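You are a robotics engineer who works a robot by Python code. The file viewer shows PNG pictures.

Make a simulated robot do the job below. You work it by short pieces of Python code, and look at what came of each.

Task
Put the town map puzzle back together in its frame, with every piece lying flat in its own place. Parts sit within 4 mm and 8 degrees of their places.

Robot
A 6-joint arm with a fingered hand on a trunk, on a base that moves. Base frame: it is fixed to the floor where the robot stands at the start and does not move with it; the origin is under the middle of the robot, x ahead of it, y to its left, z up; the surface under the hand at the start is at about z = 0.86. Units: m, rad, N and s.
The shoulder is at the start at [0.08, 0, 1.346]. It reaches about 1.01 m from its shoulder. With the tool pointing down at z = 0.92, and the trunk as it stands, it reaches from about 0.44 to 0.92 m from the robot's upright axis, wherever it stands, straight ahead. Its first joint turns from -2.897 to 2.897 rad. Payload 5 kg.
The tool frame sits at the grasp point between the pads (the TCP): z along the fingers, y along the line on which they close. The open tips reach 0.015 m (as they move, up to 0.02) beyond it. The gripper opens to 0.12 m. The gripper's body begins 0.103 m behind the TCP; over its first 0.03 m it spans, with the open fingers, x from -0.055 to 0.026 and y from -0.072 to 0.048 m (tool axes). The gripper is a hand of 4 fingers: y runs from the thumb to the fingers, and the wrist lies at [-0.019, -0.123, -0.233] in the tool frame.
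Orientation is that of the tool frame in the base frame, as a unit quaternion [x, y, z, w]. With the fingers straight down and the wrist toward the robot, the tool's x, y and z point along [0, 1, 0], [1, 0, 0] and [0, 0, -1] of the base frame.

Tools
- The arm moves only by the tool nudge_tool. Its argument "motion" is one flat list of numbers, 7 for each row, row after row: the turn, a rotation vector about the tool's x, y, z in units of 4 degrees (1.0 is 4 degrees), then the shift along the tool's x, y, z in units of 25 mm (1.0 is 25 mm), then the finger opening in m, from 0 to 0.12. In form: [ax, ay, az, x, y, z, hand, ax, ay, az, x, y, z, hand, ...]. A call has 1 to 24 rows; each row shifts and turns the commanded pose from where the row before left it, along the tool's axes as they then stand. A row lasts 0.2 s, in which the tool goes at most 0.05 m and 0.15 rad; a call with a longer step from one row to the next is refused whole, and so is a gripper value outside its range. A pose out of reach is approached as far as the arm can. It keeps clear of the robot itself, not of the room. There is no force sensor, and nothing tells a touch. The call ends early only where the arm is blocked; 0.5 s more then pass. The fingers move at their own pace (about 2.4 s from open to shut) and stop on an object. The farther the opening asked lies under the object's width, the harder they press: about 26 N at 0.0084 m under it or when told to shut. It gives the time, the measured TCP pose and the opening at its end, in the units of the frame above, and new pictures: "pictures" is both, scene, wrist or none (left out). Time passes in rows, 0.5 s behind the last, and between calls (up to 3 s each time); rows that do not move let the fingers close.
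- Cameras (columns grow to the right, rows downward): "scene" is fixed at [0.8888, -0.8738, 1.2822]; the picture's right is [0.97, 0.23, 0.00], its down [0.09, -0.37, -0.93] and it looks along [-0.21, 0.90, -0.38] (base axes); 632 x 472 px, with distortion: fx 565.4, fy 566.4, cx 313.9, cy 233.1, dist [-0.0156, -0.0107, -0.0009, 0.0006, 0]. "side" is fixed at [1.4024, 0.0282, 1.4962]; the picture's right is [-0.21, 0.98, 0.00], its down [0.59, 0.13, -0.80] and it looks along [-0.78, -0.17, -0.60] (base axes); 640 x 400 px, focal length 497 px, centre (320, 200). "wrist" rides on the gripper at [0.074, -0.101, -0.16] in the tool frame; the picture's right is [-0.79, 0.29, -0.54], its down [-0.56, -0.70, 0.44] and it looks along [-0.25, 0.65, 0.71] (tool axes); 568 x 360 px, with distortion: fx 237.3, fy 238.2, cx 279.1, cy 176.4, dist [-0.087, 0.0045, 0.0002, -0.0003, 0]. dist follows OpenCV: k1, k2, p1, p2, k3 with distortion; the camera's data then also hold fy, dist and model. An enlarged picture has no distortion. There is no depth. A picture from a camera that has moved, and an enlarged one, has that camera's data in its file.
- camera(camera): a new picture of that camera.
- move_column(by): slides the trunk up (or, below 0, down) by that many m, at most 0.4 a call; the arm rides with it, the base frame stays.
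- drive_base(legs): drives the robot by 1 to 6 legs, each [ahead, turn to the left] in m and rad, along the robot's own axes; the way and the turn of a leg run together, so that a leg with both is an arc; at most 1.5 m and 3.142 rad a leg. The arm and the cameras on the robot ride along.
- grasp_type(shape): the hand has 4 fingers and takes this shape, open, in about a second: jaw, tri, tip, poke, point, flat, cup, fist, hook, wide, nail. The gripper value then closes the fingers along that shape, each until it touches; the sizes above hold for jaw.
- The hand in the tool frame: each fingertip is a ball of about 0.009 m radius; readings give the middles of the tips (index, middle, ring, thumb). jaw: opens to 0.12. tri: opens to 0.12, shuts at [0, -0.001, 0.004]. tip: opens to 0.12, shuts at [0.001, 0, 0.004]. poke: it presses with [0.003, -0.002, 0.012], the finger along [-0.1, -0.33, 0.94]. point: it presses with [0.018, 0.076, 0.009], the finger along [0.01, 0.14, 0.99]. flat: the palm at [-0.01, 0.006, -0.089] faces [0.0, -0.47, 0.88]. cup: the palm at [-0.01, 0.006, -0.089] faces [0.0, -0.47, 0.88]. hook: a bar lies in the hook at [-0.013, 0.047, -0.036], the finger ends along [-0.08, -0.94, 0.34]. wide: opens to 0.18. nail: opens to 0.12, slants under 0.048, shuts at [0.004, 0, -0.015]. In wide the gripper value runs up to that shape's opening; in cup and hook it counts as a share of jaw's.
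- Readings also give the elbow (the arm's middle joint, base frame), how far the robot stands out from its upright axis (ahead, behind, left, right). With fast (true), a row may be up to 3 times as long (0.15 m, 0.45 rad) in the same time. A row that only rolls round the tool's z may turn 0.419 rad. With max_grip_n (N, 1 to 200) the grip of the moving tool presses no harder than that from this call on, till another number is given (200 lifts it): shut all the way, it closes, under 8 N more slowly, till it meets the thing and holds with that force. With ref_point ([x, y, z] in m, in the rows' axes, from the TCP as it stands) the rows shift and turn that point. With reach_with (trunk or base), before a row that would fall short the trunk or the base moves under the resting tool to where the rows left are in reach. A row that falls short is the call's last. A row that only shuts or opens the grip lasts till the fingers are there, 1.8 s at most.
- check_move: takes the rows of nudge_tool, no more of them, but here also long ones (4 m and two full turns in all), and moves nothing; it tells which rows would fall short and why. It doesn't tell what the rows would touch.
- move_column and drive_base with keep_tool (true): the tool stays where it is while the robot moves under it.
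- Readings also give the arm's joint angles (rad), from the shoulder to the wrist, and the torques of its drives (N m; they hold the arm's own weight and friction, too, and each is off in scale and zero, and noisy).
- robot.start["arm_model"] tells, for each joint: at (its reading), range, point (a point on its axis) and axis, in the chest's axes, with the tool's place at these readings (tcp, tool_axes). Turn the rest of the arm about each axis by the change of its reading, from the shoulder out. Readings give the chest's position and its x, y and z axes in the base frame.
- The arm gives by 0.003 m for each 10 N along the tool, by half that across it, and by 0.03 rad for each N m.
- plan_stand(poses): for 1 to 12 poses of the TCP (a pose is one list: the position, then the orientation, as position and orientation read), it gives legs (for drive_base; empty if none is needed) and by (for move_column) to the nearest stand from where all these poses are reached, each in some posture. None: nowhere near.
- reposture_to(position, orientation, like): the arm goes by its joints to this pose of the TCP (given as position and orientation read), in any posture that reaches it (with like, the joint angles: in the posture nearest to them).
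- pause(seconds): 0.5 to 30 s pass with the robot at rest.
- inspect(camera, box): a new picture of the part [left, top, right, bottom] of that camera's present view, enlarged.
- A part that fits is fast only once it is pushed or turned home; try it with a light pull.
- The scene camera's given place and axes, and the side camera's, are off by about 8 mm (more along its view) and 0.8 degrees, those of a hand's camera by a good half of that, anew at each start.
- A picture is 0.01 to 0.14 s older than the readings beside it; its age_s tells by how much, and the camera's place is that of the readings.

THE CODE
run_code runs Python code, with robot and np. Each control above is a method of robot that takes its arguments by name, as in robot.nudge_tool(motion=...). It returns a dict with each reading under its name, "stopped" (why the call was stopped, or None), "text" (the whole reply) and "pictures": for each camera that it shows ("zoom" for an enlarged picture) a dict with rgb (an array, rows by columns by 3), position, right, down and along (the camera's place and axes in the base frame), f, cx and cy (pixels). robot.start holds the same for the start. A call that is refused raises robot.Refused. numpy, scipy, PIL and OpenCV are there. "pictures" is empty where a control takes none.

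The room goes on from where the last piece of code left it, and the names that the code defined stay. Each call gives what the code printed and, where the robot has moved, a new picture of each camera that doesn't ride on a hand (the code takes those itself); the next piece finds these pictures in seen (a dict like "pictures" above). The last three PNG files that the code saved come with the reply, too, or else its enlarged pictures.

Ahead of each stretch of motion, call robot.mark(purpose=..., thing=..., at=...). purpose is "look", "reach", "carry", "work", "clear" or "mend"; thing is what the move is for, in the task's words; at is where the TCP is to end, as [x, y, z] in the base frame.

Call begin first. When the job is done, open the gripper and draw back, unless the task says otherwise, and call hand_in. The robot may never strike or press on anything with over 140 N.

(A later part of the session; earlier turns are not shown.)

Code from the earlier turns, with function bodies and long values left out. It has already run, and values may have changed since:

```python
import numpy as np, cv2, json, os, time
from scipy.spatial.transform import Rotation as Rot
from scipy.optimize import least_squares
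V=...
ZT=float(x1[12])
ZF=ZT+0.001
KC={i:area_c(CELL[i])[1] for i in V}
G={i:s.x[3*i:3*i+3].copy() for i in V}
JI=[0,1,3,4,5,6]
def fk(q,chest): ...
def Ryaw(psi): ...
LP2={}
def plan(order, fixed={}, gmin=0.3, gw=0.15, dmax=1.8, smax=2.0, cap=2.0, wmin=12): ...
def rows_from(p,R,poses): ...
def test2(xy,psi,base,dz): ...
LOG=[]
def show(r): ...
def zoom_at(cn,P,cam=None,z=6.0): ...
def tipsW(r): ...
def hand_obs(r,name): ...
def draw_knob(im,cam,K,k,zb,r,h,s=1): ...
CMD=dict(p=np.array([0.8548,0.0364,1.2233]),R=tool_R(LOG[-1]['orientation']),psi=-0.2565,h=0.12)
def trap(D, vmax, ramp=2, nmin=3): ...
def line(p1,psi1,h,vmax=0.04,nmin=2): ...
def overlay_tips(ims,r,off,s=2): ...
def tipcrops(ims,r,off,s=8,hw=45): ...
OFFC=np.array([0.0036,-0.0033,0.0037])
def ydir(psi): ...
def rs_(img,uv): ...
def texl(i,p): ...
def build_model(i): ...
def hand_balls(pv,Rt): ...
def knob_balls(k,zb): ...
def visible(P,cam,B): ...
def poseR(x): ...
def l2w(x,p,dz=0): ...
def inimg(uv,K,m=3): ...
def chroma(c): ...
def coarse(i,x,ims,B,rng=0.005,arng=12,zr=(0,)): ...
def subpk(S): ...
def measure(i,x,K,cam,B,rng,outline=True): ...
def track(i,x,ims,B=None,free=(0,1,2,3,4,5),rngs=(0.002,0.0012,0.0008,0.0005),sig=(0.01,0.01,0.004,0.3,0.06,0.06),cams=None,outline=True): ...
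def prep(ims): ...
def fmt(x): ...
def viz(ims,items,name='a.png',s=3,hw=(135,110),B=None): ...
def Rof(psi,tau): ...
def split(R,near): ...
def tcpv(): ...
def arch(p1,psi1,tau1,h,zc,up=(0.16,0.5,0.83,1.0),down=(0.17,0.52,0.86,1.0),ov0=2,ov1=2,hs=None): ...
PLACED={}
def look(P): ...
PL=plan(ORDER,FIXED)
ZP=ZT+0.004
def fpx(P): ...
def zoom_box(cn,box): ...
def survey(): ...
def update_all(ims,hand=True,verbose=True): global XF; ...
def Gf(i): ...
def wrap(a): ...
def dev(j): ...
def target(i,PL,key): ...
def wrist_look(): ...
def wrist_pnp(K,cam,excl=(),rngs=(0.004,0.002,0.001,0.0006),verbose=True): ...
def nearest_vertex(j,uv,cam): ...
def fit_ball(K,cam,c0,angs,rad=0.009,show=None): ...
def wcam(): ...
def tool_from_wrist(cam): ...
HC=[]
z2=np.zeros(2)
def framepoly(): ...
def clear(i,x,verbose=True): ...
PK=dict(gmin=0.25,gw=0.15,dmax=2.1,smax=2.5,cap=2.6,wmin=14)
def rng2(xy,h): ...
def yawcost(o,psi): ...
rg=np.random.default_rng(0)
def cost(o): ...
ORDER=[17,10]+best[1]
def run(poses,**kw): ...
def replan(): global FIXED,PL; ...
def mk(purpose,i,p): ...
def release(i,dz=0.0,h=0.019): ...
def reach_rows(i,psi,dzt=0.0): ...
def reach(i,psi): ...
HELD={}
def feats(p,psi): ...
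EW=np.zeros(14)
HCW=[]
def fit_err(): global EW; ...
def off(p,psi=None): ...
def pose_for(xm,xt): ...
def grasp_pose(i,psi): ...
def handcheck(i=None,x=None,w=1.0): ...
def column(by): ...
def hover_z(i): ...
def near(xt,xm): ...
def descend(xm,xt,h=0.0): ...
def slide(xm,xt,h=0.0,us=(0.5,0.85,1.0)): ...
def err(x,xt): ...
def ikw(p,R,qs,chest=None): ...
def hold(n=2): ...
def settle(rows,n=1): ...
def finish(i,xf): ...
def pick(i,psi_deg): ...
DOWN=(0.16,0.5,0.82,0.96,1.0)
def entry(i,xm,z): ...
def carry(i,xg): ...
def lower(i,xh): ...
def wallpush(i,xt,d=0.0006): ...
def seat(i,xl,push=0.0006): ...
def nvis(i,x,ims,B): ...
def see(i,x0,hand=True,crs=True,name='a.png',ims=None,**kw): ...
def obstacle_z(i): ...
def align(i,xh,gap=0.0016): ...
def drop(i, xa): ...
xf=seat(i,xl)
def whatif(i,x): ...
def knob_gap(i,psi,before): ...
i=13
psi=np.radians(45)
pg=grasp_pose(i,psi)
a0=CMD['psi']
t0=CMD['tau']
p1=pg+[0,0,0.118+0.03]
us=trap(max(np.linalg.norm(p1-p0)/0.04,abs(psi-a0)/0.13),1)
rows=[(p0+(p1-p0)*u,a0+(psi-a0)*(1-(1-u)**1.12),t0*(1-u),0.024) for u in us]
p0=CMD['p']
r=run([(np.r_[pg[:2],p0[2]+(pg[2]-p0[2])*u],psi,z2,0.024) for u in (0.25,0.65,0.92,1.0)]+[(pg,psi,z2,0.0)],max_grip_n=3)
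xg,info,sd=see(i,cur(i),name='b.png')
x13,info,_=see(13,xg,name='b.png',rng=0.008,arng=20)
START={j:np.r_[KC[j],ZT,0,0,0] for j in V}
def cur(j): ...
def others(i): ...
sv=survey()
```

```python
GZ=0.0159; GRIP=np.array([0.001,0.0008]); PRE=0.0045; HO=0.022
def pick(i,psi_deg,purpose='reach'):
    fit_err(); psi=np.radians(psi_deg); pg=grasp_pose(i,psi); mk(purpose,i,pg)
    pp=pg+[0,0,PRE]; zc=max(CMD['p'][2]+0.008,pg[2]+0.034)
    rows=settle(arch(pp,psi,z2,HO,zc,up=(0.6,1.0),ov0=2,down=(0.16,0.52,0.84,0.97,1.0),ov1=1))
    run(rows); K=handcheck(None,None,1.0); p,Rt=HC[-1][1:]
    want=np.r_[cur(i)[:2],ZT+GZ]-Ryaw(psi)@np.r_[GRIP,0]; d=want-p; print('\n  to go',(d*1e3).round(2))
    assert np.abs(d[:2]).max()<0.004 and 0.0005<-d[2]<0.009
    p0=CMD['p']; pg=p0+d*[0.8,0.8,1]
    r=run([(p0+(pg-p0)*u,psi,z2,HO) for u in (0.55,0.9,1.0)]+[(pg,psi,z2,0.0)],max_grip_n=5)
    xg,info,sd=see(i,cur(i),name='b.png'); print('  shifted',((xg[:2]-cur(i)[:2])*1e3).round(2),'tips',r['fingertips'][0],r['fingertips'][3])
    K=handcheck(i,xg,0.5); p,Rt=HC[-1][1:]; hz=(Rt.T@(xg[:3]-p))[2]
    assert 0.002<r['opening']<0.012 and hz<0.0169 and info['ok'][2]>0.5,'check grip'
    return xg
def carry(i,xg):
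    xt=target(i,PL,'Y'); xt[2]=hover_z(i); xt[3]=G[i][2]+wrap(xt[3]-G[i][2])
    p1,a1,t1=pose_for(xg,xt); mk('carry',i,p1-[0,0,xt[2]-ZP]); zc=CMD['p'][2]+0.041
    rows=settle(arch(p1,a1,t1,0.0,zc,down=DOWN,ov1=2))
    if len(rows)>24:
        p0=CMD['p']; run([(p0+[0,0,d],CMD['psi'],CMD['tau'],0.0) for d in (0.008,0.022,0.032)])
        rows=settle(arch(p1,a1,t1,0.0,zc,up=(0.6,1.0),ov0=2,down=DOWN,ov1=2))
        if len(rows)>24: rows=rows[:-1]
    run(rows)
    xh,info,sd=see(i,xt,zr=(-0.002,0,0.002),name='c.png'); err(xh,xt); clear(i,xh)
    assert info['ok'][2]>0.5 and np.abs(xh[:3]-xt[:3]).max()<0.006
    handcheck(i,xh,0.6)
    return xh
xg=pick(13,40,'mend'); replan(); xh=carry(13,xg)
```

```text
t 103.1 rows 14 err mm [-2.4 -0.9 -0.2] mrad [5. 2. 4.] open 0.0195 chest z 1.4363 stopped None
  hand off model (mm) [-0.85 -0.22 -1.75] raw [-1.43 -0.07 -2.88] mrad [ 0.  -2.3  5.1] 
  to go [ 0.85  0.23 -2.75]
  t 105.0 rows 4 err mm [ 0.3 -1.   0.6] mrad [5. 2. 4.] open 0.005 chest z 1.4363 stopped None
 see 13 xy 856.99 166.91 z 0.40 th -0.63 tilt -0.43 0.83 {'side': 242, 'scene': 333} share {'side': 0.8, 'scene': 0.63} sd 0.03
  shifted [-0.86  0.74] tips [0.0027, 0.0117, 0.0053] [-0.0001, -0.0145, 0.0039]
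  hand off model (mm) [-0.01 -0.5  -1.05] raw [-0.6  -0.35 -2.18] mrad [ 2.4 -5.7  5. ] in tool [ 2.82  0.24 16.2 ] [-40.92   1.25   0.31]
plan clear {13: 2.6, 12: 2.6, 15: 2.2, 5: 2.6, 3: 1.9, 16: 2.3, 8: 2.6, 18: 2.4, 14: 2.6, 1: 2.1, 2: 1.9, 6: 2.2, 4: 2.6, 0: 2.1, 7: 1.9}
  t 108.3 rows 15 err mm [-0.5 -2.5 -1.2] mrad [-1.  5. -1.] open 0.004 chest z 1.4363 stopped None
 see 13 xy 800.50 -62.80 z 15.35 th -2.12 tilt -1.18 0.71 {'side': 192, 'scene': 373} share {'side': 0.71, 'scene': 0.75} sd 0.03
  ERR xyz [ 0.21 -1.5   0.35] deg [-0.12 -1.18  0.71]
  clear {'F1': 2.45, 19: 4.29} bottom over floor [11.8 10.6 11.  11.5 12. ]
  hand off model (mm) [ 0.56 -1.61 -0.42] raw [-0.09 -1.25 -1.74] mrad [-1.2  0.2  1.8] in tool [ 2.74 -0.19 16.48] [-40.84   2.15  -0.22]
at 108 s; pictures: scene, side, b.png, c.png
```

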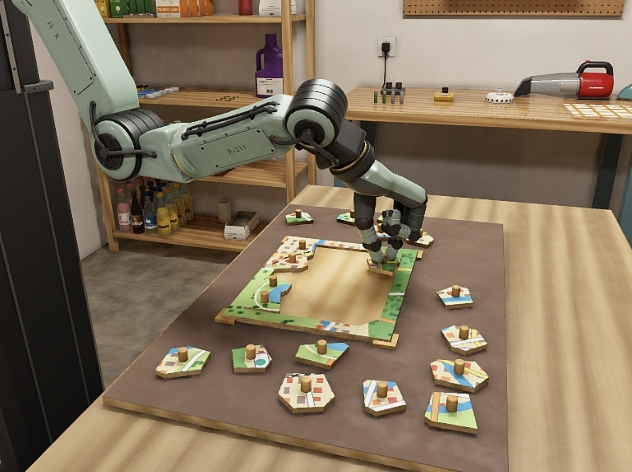

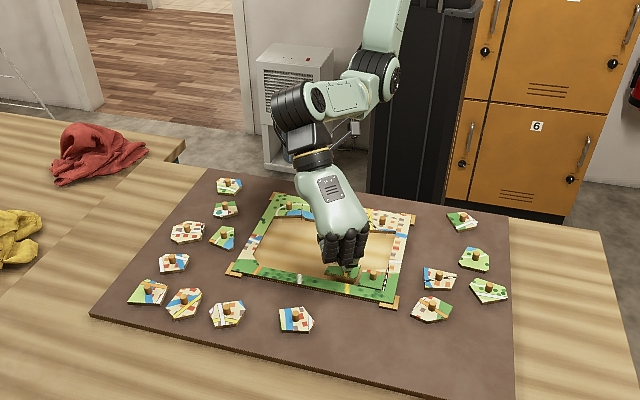

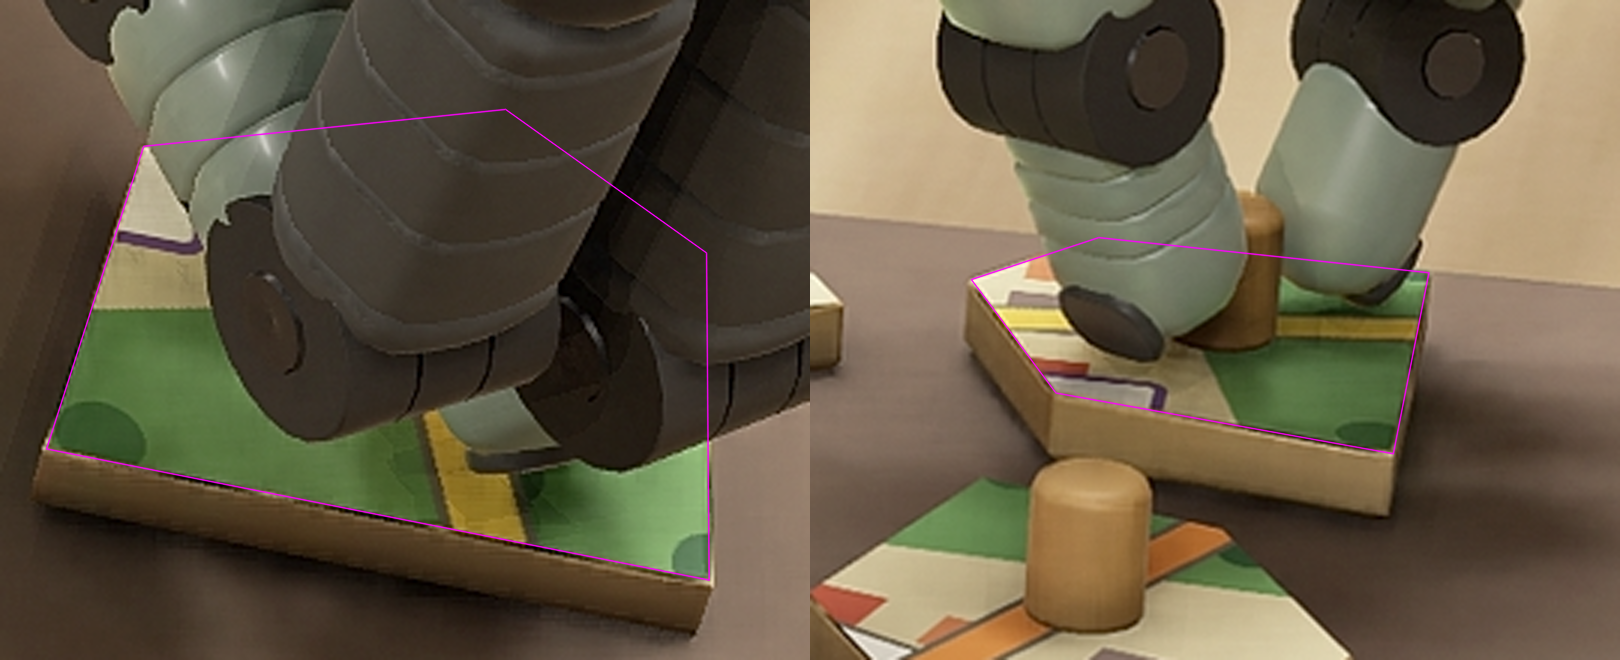

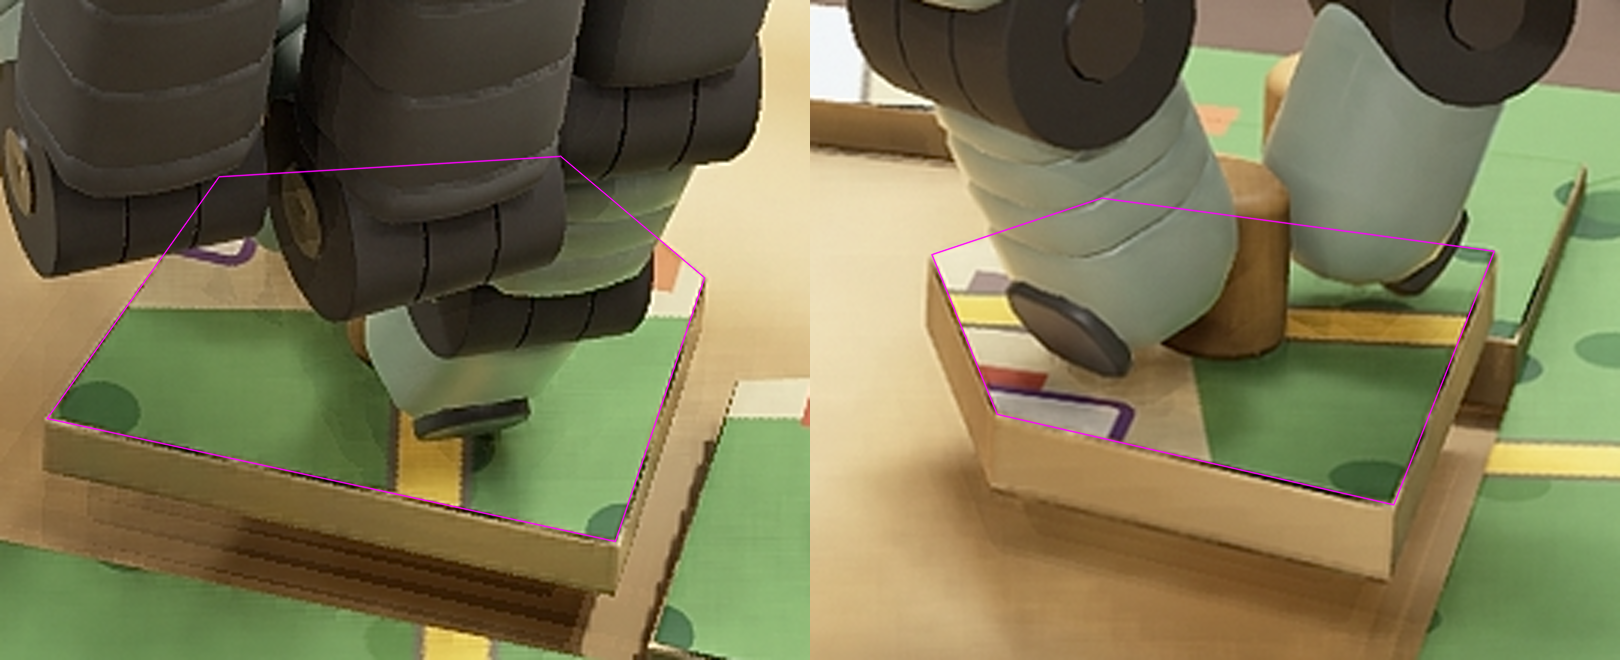

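```python
def lower(i,xh,gap=0.0018):
    xt=entry(i,xh,ZP+gap); run(settle(descend(xh,xt)))
    xl,info,_=see(i,xt,crs=False,name='c.png'); err(xl,xt); clear(i,xl); assert info['ok'][2]>0.5; return xl
def engaged(i,x):
    c=clear(i,x,False); return min(list(c.values())+[5])>-0.15 and l2w(x,LP2[i],-0.007)[:,2].max()<ZF-0.0003
xl=lower(13,xh); handcheck(13,xl,0); assert engaged(13,xl)
xf=seat(13,xl); handcheck(13,xf,0); whatif(13,xf)
```

```text
t 110.1 rows 8 err mm [-2.2 -2.2 -0.7] mrad [-1.  3. -3.] open 0.004 chest z 1.4363 stopped None
 see 13 xy 798.97 -61.18 z 4.90 th -2.07 tilt -0.16 -0.07 {'side': 215, 'scene': 409} share {'side': 0.79, 'scene': 0.79} sd 0.03
  ERR xyz [-1.33  0.12 -0.9 ] deg [-0.07 -0.16 -0.07]
  clear {'F1': 4.0, 19: 2.65} bottom over floor [1.  0.9 0.8 0.8 0.9]
  hand off model (mm) [-0.79 -1.45 -1.34] raw [-1.45 -1.1  -2.66] mrad [-3.7 -1.3 -0.1] in tool [ 2.75 -0.17 16.47] [-40.81   2.17  -0.23]
  t 111.0 rows 4 err mm [-2.2 -0.4 -1.9] mrad [-4.  2. -4.] open 0.0039 chest z 1.4363 stopped None
 see 13 xy 802.88 -59.45 z 4.28 th -1.78 tilt -0.10 0.22 {'side': 219, 'scene': 417} share {'side': 0.82, 'scene': 0.8} sd 0.03
  ERR xyz [0.05 0.38 0.28] deg [ 0.23 -0.1   0.22]
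  clear {'F1': 0.13, 19: 0.49} bottom over floor [0.3 0.2 0.3 0.4 0.4]
  hand off model (mm) [-1.21 -1.02 -1.77] raw [-1.87 -0.69 -3.09] mrad [-6.4 -2.9 -1.2] in tool [ 2.87 -0.28 16.45] [-40.52   2.38   0.02]
  whatif cmin 1.80 (plan 1.89) loss -0.19
at 111 s; pictures: scene, side, c.png, a.png
```

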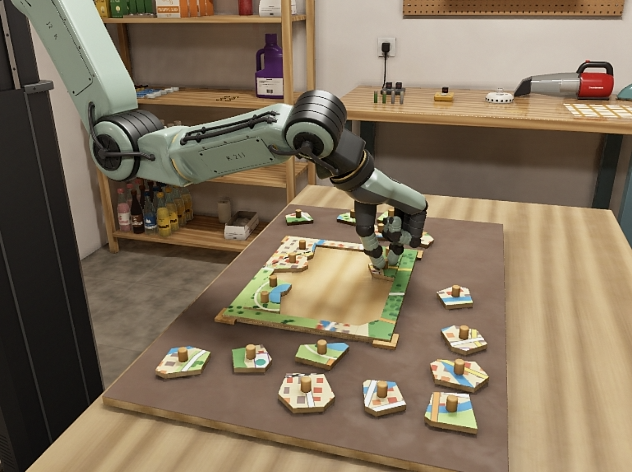

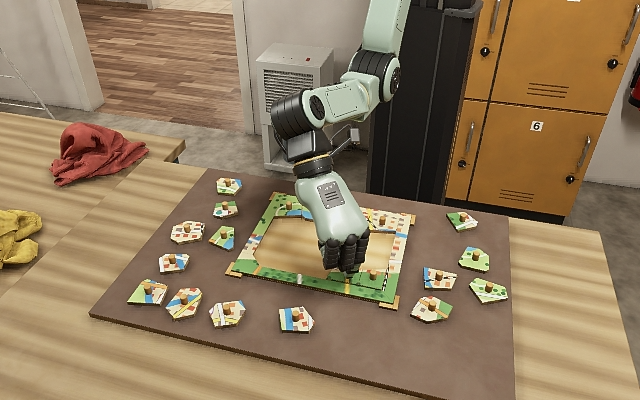

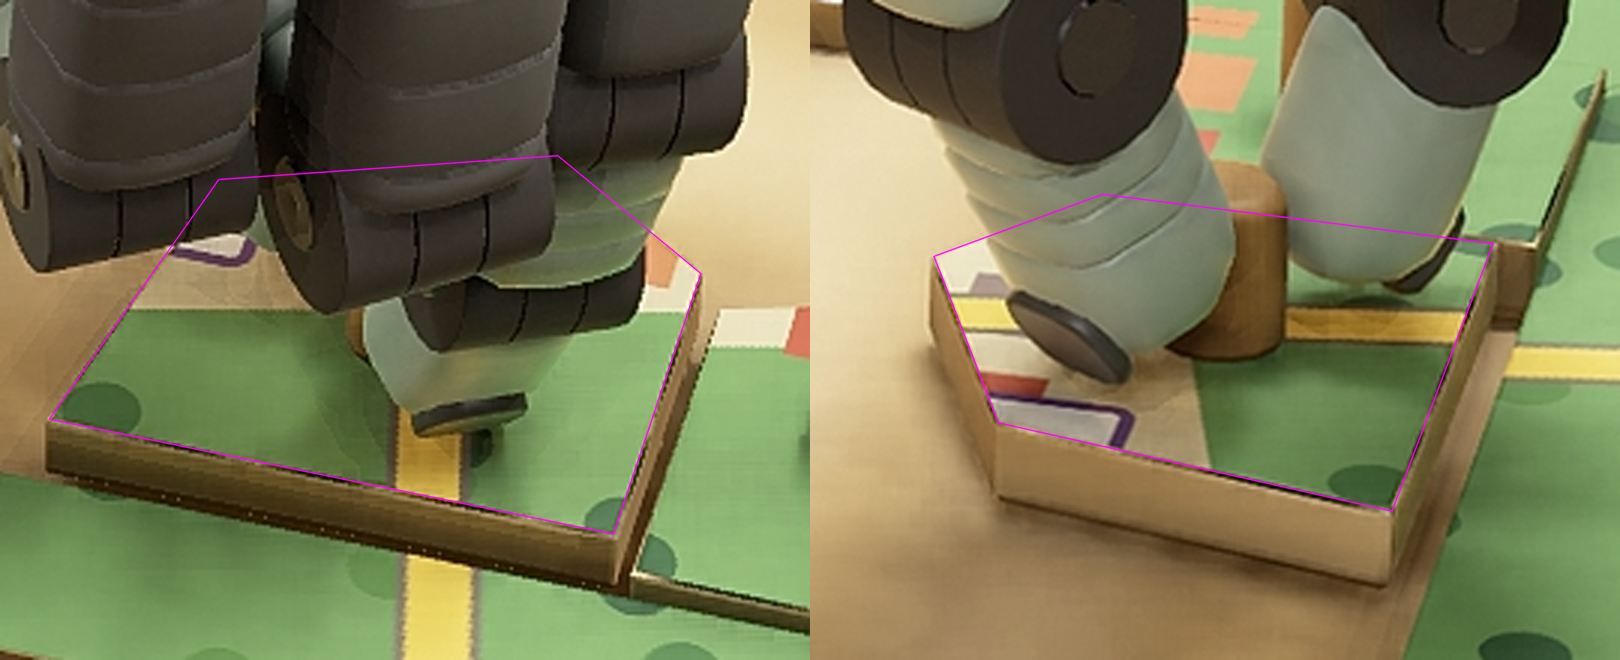

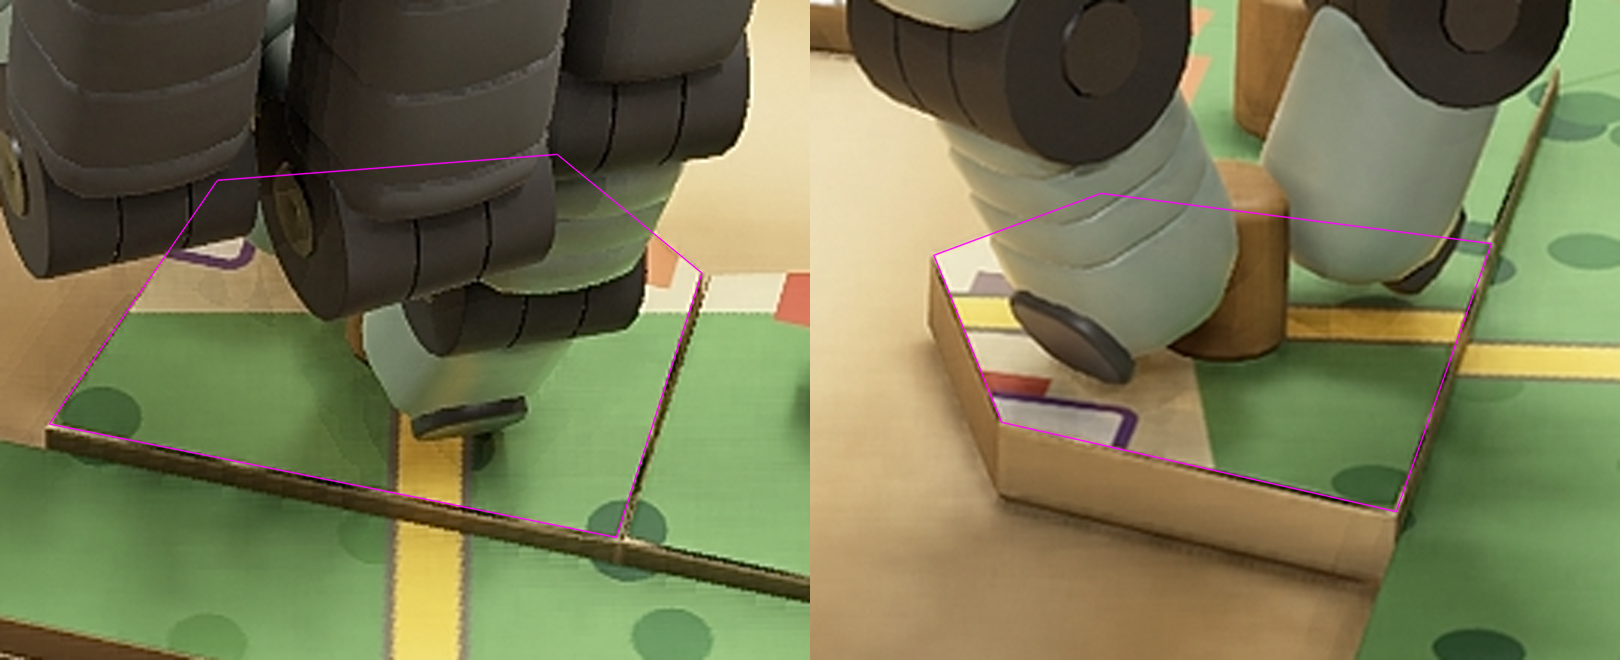

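```python
finish(13,xf)
i=12; xg=pick(i,45); sv=survey(); update_all(sv); replan(); xh=carry(i,xg)
xl=lower(i,xh); handcheck(i,xl,0); assert engaged(i,xl)
xf=seat(i,xl); handcheck(i,xf,0); whatif(i,xf)
```

```text
t 113.3 rows 4 err mm [-0.5 -1.1 -1.4] mrad [-3. -1. -3.] open 0.0191 chest z 1.4363 stopped None
 see 13 xy 802.86 -58.48 z 3.98 th -1.81 tilt -0.04 0.00 {'side': 535, 'scene': 655} share {'side': 0.88, 'scene': 0.86} sd 0.01
  clear {'F1': 0.19, 19: -0.47} bottom over floor [ 0. -0. -0. -0. -0.]
  PLACED 13 dev mm [0.54 0.87] deg 0.19
  t 115.8 rows 12 err mm [ 0.2 -2.7 -1.1] mrad [ 5.  2. -5.] open 0.0211 chest z 1.4363 stopped None
  hand off model (mm) [ 1.45 -1.27 -2.28] raw [ 0.64 -1.38 -3.92] mrad [ 2.4 -1.7 -2. ] 
  to go [-1.45  1.27 -2.22]
  t 117.6 rows 4 err mm [-0.6 -2.2 -1.4] mrad [ 5.  2. -5.] open 0.0093 chest z 1.4363 stopped None
 see 12 xy 847.47 88.23 z 0.62 th 1.32 tilt 0.09 0.38 {'side': 266, 'scene': 534} share {'side': 0.74, 'scene': 0.86} sd 0.03
  shifted [-0.43  0.29] tips [0.0019, 0.0115, 0.0049] [0.0, -0.0141, 0.003]
  hand off model (mm) [ 0.59 -0.77 -1.3 ] raw [-0.21 -0.88 -2.94] mrad [ 3.5 -2.8 -1.5] in tool [ 0.92  0.86 16.26] [-43.6    0.46   0.3 ]
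frame [-0.05  0.09] -0.006 {'side': (1970, 1970, 0.09), 'scene': (2187, 2081, 0.19)}
  piece 19 moved [-0.12  0.72] 0.62 {'side': (352, 320, 0.19), 'scene': (348, 318, 0.23)}
plan clear {12: 2.6, 15: 2.1, 5: 2.6, 3: 1.9, 16: 2.5, 8: 2.6, 18: 2.4, 14: 2.6, 1: 2.6, 2: 1.5, 6: 2.3, 4: 2.6, 0: 2.1, 7: 1.9}
  t 121.3 rows 18 err mm [ 0.4 -0.7 -1.2] mrad [-2. -0.  1.] open 0.0078 chest z 1.4363 stopped None
 see 12 xy 787.76 -202.44 z 11.57 th -72.79 tilt -0.81 -0.47 {'side': 496, 'scene': 538} share {'side': 0.84, 'scene': 0.83} sd 0.02
  ERR xyz [ 2.05  0.45 -0.43] deg [ 0.54 -0.81 -0.47]
  clear {'F0': 2.19, 'F1': 0.58, 'F4': 2.93} bottom over floor [7.7 8.  7.9 7.5 7.1 7.2]
  hand off model (mm) [ 1.63 -0.26 -1.55] raw [ 2.33  1.25 -3.17] mrad [-6.2 -0.5  4.3] in tool [ 0.86  0.77 16.43] [-43.39  -0.41   0.15]
  t 123.2 rows 8 err mm [-0.3 -2.4 -0.2] mrad [6. 4. 3.] open 0.0078 chest z 1.4363 stopped None
 see 12 xy 784.19 -204.07 z 6.30 th -73.24 tilt 0.37 0.35 {'side': 462, 'scene': 512} share {'side': 0.86, 'scene': 0.82} sd 0.02
  ERR xyz [-1.52 -1.18  0.5 ] deg [0.1  0.37 0.35]
  clear {'F0': 3.66, 'F1': 4.19, 'F4': 1.44} bottom over floor [2.3 2.1 2.1 2.3 2.5 2.5]
  hand off model (mm) [ 0.16 -1.43 -0.81] raw [ 0.88  0.09 -2.43] mrad [0.9 3.4 4.7] in tool [ 0.76  0.83 16.68] [-43.31  -0.32   0.06]
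  t 124.0 rows 4 err mm [-1.1 -0.6 -0.2] mrad [4. 1. 5.] open 0.0077 chest z 1.4363 stopped None
 see 12 xy 788.15 -204.83 z 5.11 th -73.18 tilt -0.56 1.41 {'side': 456, 'scene': 486} share {'side': 0.88, 'scene': 0.83} sd 0.02
  ERR xyz [0.12 0.32 1.11] deg [ 0.16 -0.56  1.41]
  clear {'F0': 0.43, 'F1': 0.32, 'F4': 0.76} bottom over floor [2.  1.3 0.5 0.2 1.1 1.6]
  hand off model (mm) [-0.27 -0.57 -0.52] raw [ 0.45  0.94 -2.14] mrad [-0.3  0.2  6.6] in tool [ 0.46  0.42 16.56] [-43.25   0.82  -1.16]
  whatif cmin 1.52 (plan 1.52) loss 0.09
at 124 s; pictures: scene, side, b.png, c.png, a.png
```

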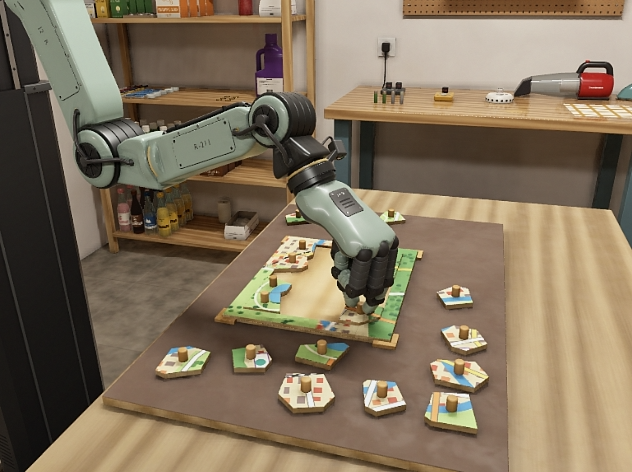

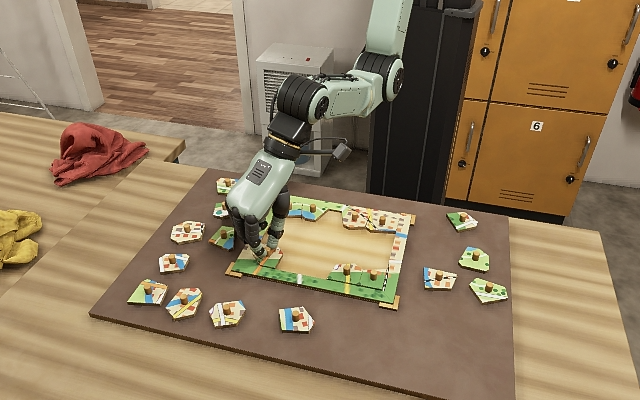

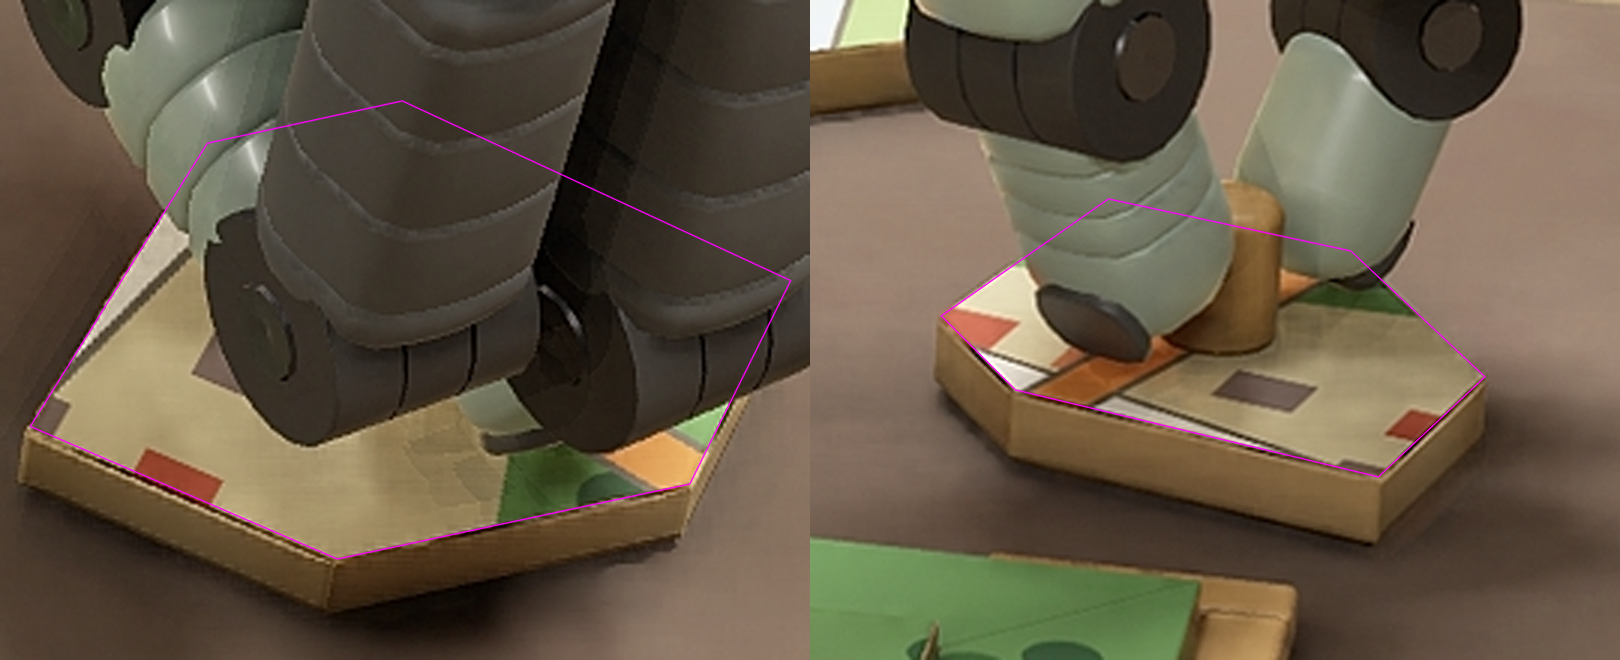

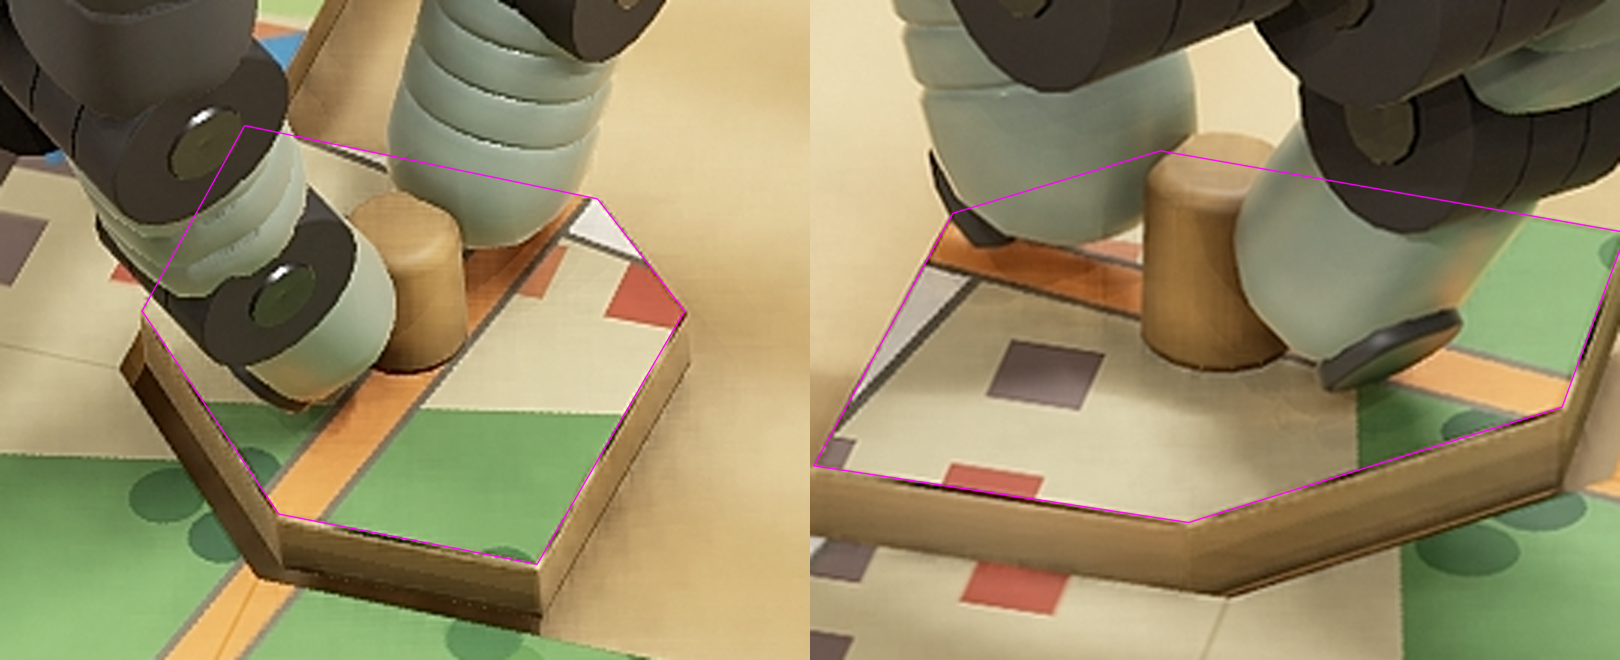

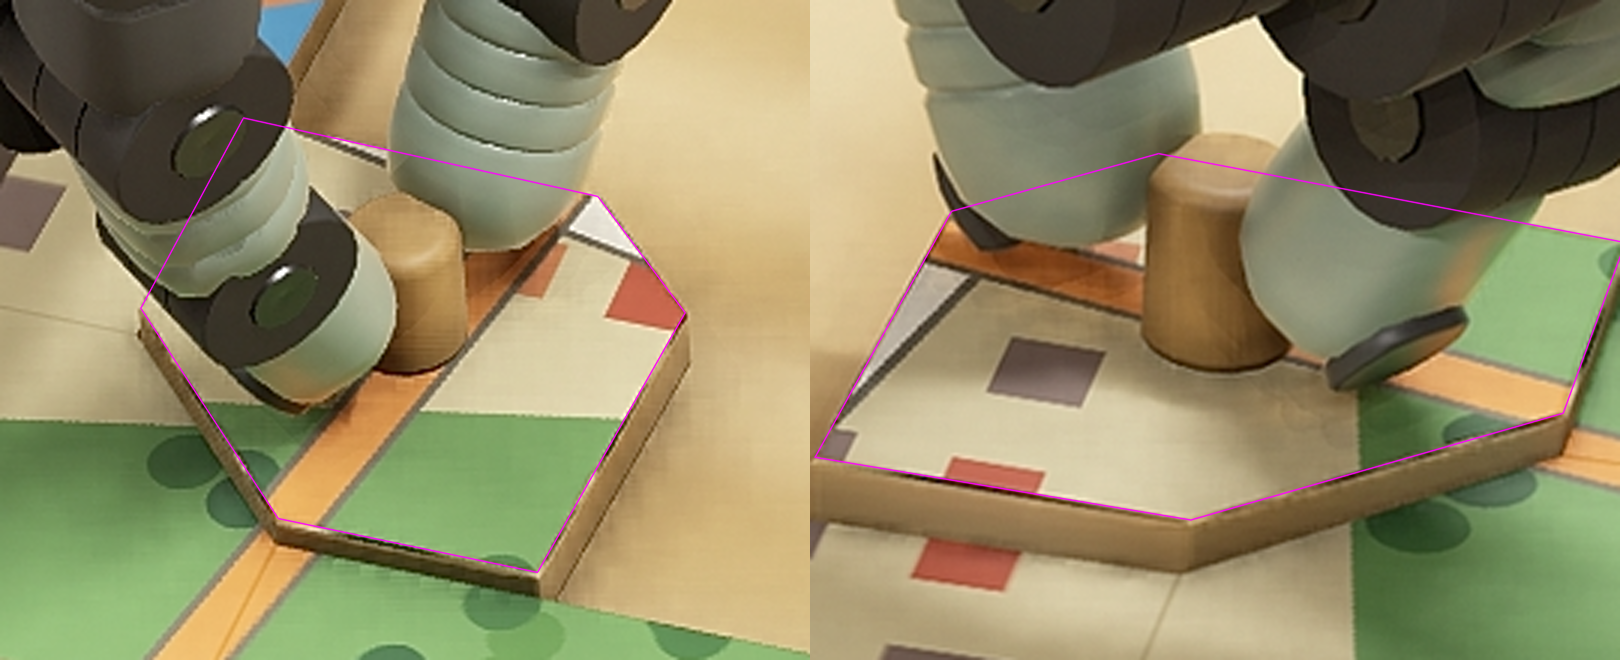

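```python
def qpath(r_):
    if 'qp' in r_: return r_['qp']
    qs=np.array(r_['joint angles']); out=[]
    seq=[(r_['c0']['p'],r_['c0']['psi'],r_['c0']['tau'],0)]+list(r_['rows'])
    for p,a,ta,h in seq[::-1]:
        qs=ikw(np.array(p),Rof(a,ta),qs,r_['chest']); out.append(qs[JI].copy())
    r_['qp']=np.array(out[::-1]); return r_['qp']
def states(b):
    s=np.zeros(6); out={}
    for k,r_ in enumerate(LOG):
        if 'rows' not in r_: continue
        for d in np.diff(qpath(r_),axis=0): s=np.clip(s-d,-b,b)
        out[k]=s.copy()
    return out
S3=states(np.full(6,0.003)); f=lambda v:' '.join('%5.1f'%a for a in v)
for k,r_ in enumerate(LOG):
    if 'rows' in r_ and 'hc' in r_:
        qc=qpath(r_)[-1]; p,Rt=r_['hc']; q7=np.array(r_['joint angles']); qa=ikw(p+OFFC,Rt,q7,r_['chest'])[JI]; r_['qa']=qa
        dq=np.diff(qpath(r_),axis=0); last=dq[np.nonzero(np.abs(dq).max(1)>1e-6)[0][-1]]
        print('%2d n%2d'%(k,len(r_['rows'])),'st',f(S3[k]*1e3),'| last',f(last*1e3),'| act',f((qa-qc)*1e3),'| enc',f((q7[JI]-qc)*1e3))
```

```text
20 n14 st  -3.0  -3.0   3.0  -2.6  -3.0  -3.0 | last   0.0   1.3  -7.9  -0.1   5.3   4.0 | act   0.0  13.7 -29.8   2.4  13.0   3.1 | enc   3.4  -6.0  12.7   7.2   0.7  -7.5
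21 n 3 st  -3.0   3.0  -3.0  -2.9   3.0   3.0 | last   2.7 -11.4  29.0   0.3 -12.4 -12.7 | act  -0.2  20.8 -47.2  -0.1  19.3   8.7 | enc   2.7  -1.5   0.7   4.9   4.1  -2.8
24 n26 st  -3.0   3.0   3.0   3.0  -3.0   3.0 | last   0.0  -0.2  -1.7  -0.4   1.5  -1.2 | act   2.5   0.3  -5.8   2.6  -1.6  -8.1 | enc  -0.2  -2.0  -2.4   1.3  -1.5  -2.3
25 n 7 st  -0.6  -1.3   3.0   3.0  -3.0   3.0 | last  -0.0  -0.1  -1.8  -0.4   1.5  -1.3 | act   4.0  -0.1  -5.6   1.0   3.2  -5.3 | enc   2.1  -0.7  -3.7  -0.7   1.8   1.0
26 n 4 st  -3.0   3.0  -3.0   1.2   3.0   3.0 | last   0.5  -1.0   1.6   0.3  -1.2  -0.5 | act   2.6   2.7 -11.5  -0.7   3.2  -9.8 | enc  -0.0   1.8  -8.8  -2.5   2.9  -2.7
28 n11 st   3.0   3.0   3.0   3.0  -3.0   3.0 | last   0.0  -0.6  -4.7  -0.1   4.4  -3.1 | act   1.2  -4.7  -2.0   4.4   8.4  -6.6 | enc  -0.9  -1.7  -4.0   2.8   2.1   1.0
29 n20 st   3.0   1.4   3.0   3.0  -3.0  -3.0 | last   0.0  -0.3  -3.1  -0.3   3.0   1.6 | act  -3.6   8.2 -15.7  -5.0   1.3   2.4 | enc   1.7   1.4  -5.8   1.9   0.8  -1.0
30 n 8 st   3.0   3.0   3.0   3.0  -3.0  -3.0 | last  -0.0  -0.1  -1.1  -0.1   1.0   0.6 | act  -3.7   2.2  -6.5  -1.9   3.8  -0.6 | enc   1.5  -4.2   3.2   4.6   3.1  -2.7
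31 n 4 st   3.0  -3.0   3.0   2.4  -3.0  -3.0 | last  -0.0   1.6  -2.5   0.1   0.2   0.9 | act  -5.4   2.8  -9.3  -7.6   2.8   6.2 | enc  -0.2  -3.9   0.9   0.0   3.6   3.5
35 n 5 st   2.2  -3.0   3.0   1.6  -3.0  -3.0 | last   0.0   1.8 -10.6  -0.1   7.1   5.3 | act  -2.3  20.5 -50.7  -5.0  14.6  12.4 | enc   0.2  -8.9  10.5  -0.1  -2.4  -0.4
38 n 5 st  -1.6  -3.0   3.0   3.0  -3.0   3.0 | last  -0.0   0.6  -5.8  -1.1   4.5  -2.9 | act   4.7  -4.5   0.2   3.4   4.1  -7.0 | enc   1.5  -5.9  -0.3   5.3   3.8  -1.0
39 n 4 st  -3.0  -3.0   3.0  -3.0  -3.0  -3.0 | last   1.9   2.6  -6.4   3.7   2.7   2.5 | act   6.9  -4.1  -1.6   2.8   3.9 -14.3 | enc   1.8  -6.2   3.9   0.6   3.3  -6.8
40 n 6 st  -3.0  -3.0   3.0   1.5  -3.0   3.0 | last  -0.0   0.2  -1.9  -0.3   1.4  -0.9 | act   5.8  -8.1   6.5   2.1   2.9 -12.9 | enc   1.8  -9.4   7.7   1.1   2.4  -5.5
41 n 4 st  -2.6  -3.0   3.0  -3.0   3.0   3.0 | last  -0.2   6.2 -13.4   1.2  -2.8  -7.1 | act   6.8  -5.0   0.8   2.3   4.7  -9.8 | enc   3.9  -5.7   0.5   1.8   4.2  -3.6
45 n 5 st   3.0   3.0   3.0  -3.0  -3.0   3.0 | last   0.0  -0.6  -6.0   0.8   6.2  -2.6 | act  -0.9  -1.4   1.3  -0.0   3.0  -6.1 | enc  -0.5   0.8  -4.3   3.2   2.7  -5.5
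46 n15 st  -3.0   3.0   3.0  -3.0  -3.0   3.0 | last  -0.0  -0.6  -2.2   0.1   2.4  -1.4 | act   2.9  -7.0   1.1   3.3   6.1 -10.6 | enc   3.9  -5.4  -3.4   4.9   5.0  -7.1
47 n14 st   3.0   3.0   3.0  -3.0  -3.0   3.0 | last  -0.0  -0.3  -2.1   0.3   2.3  -0.8 | act   0.3  -5.3  -0.2   3.5   5.7  -8.0 | enc   2.3  -6.2  -1.9   8.2   5.6  -8.0
48 n 4 st   3.0   1.9   3.0  -3.0  -3.0   3.0 | last  -0.0   0.1  -1.0   0.1   0.8  -0.3 | act   1.8  -5.5   0.7   6.3   8.3 -10.1 | enc   2.4  -3.3  -4.0   9.2   6.1  -7.2
49 n15 st  -3.0   3.0   3.0  -3.0  -3.0   3.0 | last  -0.0  -0.6  -2.2   0.1   2.5  -1.4 | act   2.1  -0.0  -4.8   0.7   2.4  -6.0 | enc   3.6   1.6  -9.7   2.4   1.5  -4.2
50 n 8 st  -3.0   3.0   3.0  -3.0  -3.0   3.0 | last  -0.0  -0.3  -1.3   0.1   1.3  -0.8 | act   1.3  -5.2   0.8  -2.0   4.6  -5.3 | enc   2.1  -4.5  -4.1   0.0   4.4  -3.5
51 n 4 st   0.4  -3.0   3.0  -3.0  -3.0   3.0 | last  -0.5   1.7  -2.8   0.2   0.9  -0.1 | act  -0.4  -8.2   4.5  -5.2   6.9  -4.2 | enc   0.5  -6.8  -1.7  -3.6   5.6  -2.2
53 n12 st   3.0   3.0   3.0  -3.0  -3.0   3.0 | last  -0.0  -0.4  -2.4   0.3   2.5  -1.2 | act   3.2  -1.5 -10.1   4.1  11.9  -6.4 | enc   3.5  -0.7 -14.9   7.7  11.2  -4.4
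54 n 4 st   3.0   3.0   3.0  -2.6  -3.0   3.0 | last  -0.2  -0.4  -0.0  -0.0   0.4  -0.0 | act   2.8  -4.1  -3.6   4.8   9.4  -5.1 | enc   4.4  -3.9  -7.6   6.1   6.8  -1.4
55 n18 st  -3.0   3.0   3.0   3.0  -3.0  -3.0 | last   0.0  -0.8  -2.5  -0.1   3.2   0.5 | act  -5.6   0.9 -11.9  -6.2  13.1   1.2 | enc  -0.7  -1.5 -11.9  -1.4  15.3   0.8
56 n 8 st  -3.0   3.0   3.0  -2.5  -3.0  -3.0 | last   0.0  -0.2  -0.7  -0.0   0.9   0.1 | act   0.5   2.5  -9.6   2.9   4.3  -4.3 | enc   4.6   0.5  -8.3   7.2   2.5  -6.3
57 n 4 st  -0.5  -2.9   3.0   3.0  -3.0  -3.0 | last  -0.4   0.9  -2.5  -1.1   2.6   0.8 | act  -0.6  -1.0  -5.0   3.1   6.8  -4.9 | enc   3.1  -2.4  -4.0   9.3   6.1  -5.5
at 124 s; pictures: none, as the robot has not moved
```

```python
def Jtool(q6):
    q=np.zeros(7); q[JI]=q6; pp,RR,pts,axs=fk(q,np.zeros(3)); J=np.r_[np.cross(axs,pp-pts).T,axs.T]
    return np.r_[RR.T@J[:3],RR.T@J[3:]]
def prepseq(r_):
    if 'Js' not in r_: r_['Js']=[Jtool(q) for q in qpath(r_)]
def stepq(e,d,Kq,fr):
    # e: actual-cmd before; d: command step; returns the new e
    e0=e-d; x=np.zeros(6); g=Kq@e0
    # solve min .5(e0+x)K(e0+x)+sum f|x| through its dual box problem
    from scipy.optimize import lsq_linear
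    L=np.linalg.cholesky(np.linalg.inv(Kq))
    s=lsq_linear(L.T,L.T@g,bounds=(-fr,fr),method='bvls'); return np.linalg.solve(Kq,s.x)
def simulate(fr,Kc,recs):
    e=np.zeros(6); out=[]
    for r_ in recs:
        prepseq(r_); D=np.diff(qpath(r_),axis=0)
        for k,d in enumerate(D):
            if len(D)>12 and k<len(D)-10: continue
            if np.abs(d).max()<1e-7: continue
            J=r_['Js'][k+1]; e=stepq(e,d,J.T@(Kc[:,None]*J),fr)
        out.append((e.copy(),r_['Js'][-1]@e))
    return out
recs=[r_ for r_ in LOG if 'rows' in r_]
def tool_err(r_):
    p,Rt=r_['hc']; c=r_['cmd']; return np.r_[c['R'].T@(p-(c['p']-OFFC)),Rot.from_matrix(c['R'].T@Rt).as_rotvec()]
prs=[k for k in range(1,len(recs)) if 'hc' in recs[k] and 'hc' in recs[k-1] and len(recs[k]['rows'])<=8 and np.linalg.norm(recs[k]['cmd']['p']-recs[k-1]['cmd']['p'])<0.02]
Y=np.array([tool_err(recs[k])-tool_err(recs[k-1]) for k in prs]); Wt=np.array([1e3]*3+[1e3/6]*3)
print(len(prs),'raw rms',(np.sqrt((Y**2).mean(0))*1e3).round(2))
Kc=np.array([6667,6667,3333,33,33,33.])
def resid(v):
    o=simulate(np.exp(v[:6]),Kc*np.exp([0,0,v[6],v[7],v[7],v[7]]),recs); return np.array([Y[n]-(o[k][1]-o[k-1][1]) for n,k in enumerate(prs)])
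v0=np.r_[np.log([0.9,1.3,1.0,0.2,0.2,0.06]),0,0]
print('init',(np.sqrt((resid(v0)**2).mean(0))*1e3).round(2))
s=least_squares(lambda v:np.r_[(resid(v)*Wt).ravel(),(v-v0)*0.4],v0,diff_step=None,jac='2-point',loss='soft_l1',f_scale=0.5,max_nfev=25)
print(np.exp(s.x).round(2),(np.sqrt((resid(s.x)**2).mean(0))*1e3).round(2))
R_=resid(s.x)
for n,k in enumerate(prs): print(len(recs[k]['rows']),f(Y[n]*1e3),'|',f(R_[n]*1e3))
```

```text
14 raw rms [0.78 0.73 0.62 2.71 2.34 3.38]
init [0.76 0.77 0.5  8.89 6.9  4.49]
[0.14 0.51 0.8  0.1  0.21 0.15 1.17 7.6 ] [0.76 0.71 0.51 2.57 2.69 3.21]
3   0.9   0.4   1.0  -2.4  -2.0   0.3 |  -0.2   0.4  -0.1  -1.2   2.4  -3.2
7  -0.8  -0.9   0.4   1.8  -1.5   7.0 |  -1.0  -0.9   0.4   1.7  -0.2   6.3
4  -0.6   0.1   0.7   0.7   0.7  -4.6 |   0.3   0.1  -0.3   2.1  -3.6  -2.8
8  -0.3  -1.4  -0.4  -1.5   4.1  -4.4 |  -0.3  -1.3  -0.4  -1.2   4.5  -4.7
4  -0.3   0.2   0.4  -2.1  -1.8   5.2 |   0.0   0.4   0.3  -0.1  -3.4   5.9
4   0.4  -1.1   0.4  -0.4  -2.8  -3.7 |   0.4  -1.0   0.2  -1.1  -2.7  -2.3
6   0.4   0.7  -0.3   2.4  -1.4  -0.6 |   0.4   0.5  -0.1   2.4  -1.5  -1.9
4  -0.4  -0.7   0.2  -0.7   2.2   4.6 |  -0.4  -0.7  -0.1  -1.8   2.7   4.1
4  -0.7   0.5  -0.7  -4.2  -0.3   0.0 |  -0.8   0.6  -0.7  -3.4   0.1  -0.3
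8   1.0  -1.0   0.9   0.4  -2.8   1.7 |   1.0  -1.0   0.9   0.3  -2.8   1.7
4   0.6  -0.1   0.4   0.4  -3.1   1.0 |   0.3   0.2   0.3   2.5  -1.6   0.0
4   1.0  -0.2  -1.0  -1.6   0.0  -0.5 |   1.0  -0.2  -1.0  -1.3  -0.2  -0.4
8  -1.7  -0.7  -0.7   6.9   4.1  -0.3 |  -1.8  -0.6  -0.7   7.1   4.7  -0.7
4   0.5  -0.8  -0.3  -3.4   0.7  -1.9 |   0.7  -0.5  -0.4  -1.3  -1.1  -1.1
at 124 s; pictures: none, as the robot has not moved
```

```python
def finish(i,xf):
    hgt=xf[2]-ZP
    release(i,-float(np.clip(hgt-0.0002,0,0.0012)) if hgt>0.0007 else 0.0)
    x_,info,sd=see(i,np.r_[xf[:2],ZP,xf[3],0,0],crs=False,name=None)
    PLACED[i]=np.r_[x_[:2],ZP,x_[3],0,0]; clear(i,x_); print('  PLACED',i,'dev mm',dev(i)[:2].round(2),'deg',np.degrees(dev(i)[2]/25).round(2))
    assert abs(x_[2]-ZP)<0.0005 and np.hypot(x_[4],x_[5])<0.015,'not flat'
finish(12,xf)
PK.update(dmax=2.3,gmin=0.2,gw=0.2)
def reorder(T=80):
    global ORDER
    FX={j:dev(j) for j in PLACED}; done=[j for j in ORDER if j in PLACED]; psi=np.degrees(CMD['psi'])
    def cost(o):
        r=plan(done+o,FX,**PK); return (1e9,None) if r is None else (r['f']+0.003*yawcost(o,psi),r)
    o=[j for j in ORDER if j not in PLACED]; c,r_=cost(o); best=(c,o,r_); t=time.time(); print('before',round(c,2),r_['c'][o].round(1))
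    while time.time()-t<T:
        T_=0.4*(1-(time.time()-t)/T)+0.02; o2=o.copy(); a,b=rg.choice(len(o),2,replace=False); o2.insert(b,o2.pop(a)); c2,r2=cost(o2)
        if c2<c or rg.random()<np.exp((c-c2)/T_):
            o,c=o2,c2
            if c<best[0]: best=(c,o,r2)
    ORDER=done+best[1]; print(round(best[0],2),best[1],best[2]['c'][best[1]].round(1),yawcost(best[1],psi)); print(best[2]['X'][best[1]].round(1).tolist())
reorder(); print({j:dev(j).round(2).tolist() for j in PLACED})
```

```text
t 126.5 rows 5 err mm [-0.6 -2.1 -2. ] mrad [ 3. -2.  5.] open 0.0174 chest z 1.4363 stopped None
 see 12 xy 788.07 -204.79 z 4.04 th -73.28 tilt -0.05 0.01 {'side': 695, 'scene': 808} share {'side': 0.93, 'scene': 0.94} sd 0.01
  clear {'F0': 0.47, 'F1': 0.23, 'F4': 0.9} bottom over floor [0.1 0.1 0.  0.  0.  0. ]
  PLACED 12 dev mm [0.56 0.11] deg 0.06
before -65.31 [2.2 2.6 1.9 2.5 2.6 2.5 2.6 2.6 1.5 2.3 2.6 2.  1.8]
-67.81 [3, 2, 5, 15, 18, 8, 1, 14, 16, 6, 4, 0, 7] [2.6 2.5 2.1 2.2 2.6 2.6 2.6 1.7 1.9 2.3 2.6 2.  1.7] 0
[[-1.6, 0.3, -0.0], [1.2, 0.2, 0.1], [0.6, -0.5, 0.0], [-0.5, 0.6, -0.0], [0.4, -0.8, -0.0], [1.2, -0.2, -0.0], [0.4, -1.0, 0.0], [-0.0, 0.2, 0.1], [-1.2, -0.8, 0.0], [0.2, 1.1, -0.0], [1.4, -1.1, -0.0], [-0.9, -0.0, -0.0], [-0.0, -0.0, 0.0]]
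{17: [-0.5, -0.2, -0.01], 10: [-0.66, 0.65, 0.12], 9: [-0.38, 0.75, 0.23], 19: [0.23, 0.26, 0.07], 11: [-0.36, 0.09, -0.18], 13: [0.55, 0.87, 0.06], 12: [0.56, 0.11, 0.03]}
at 126 s; pictures: scene, side, 493_zoom.png, 494_zoom.png
```

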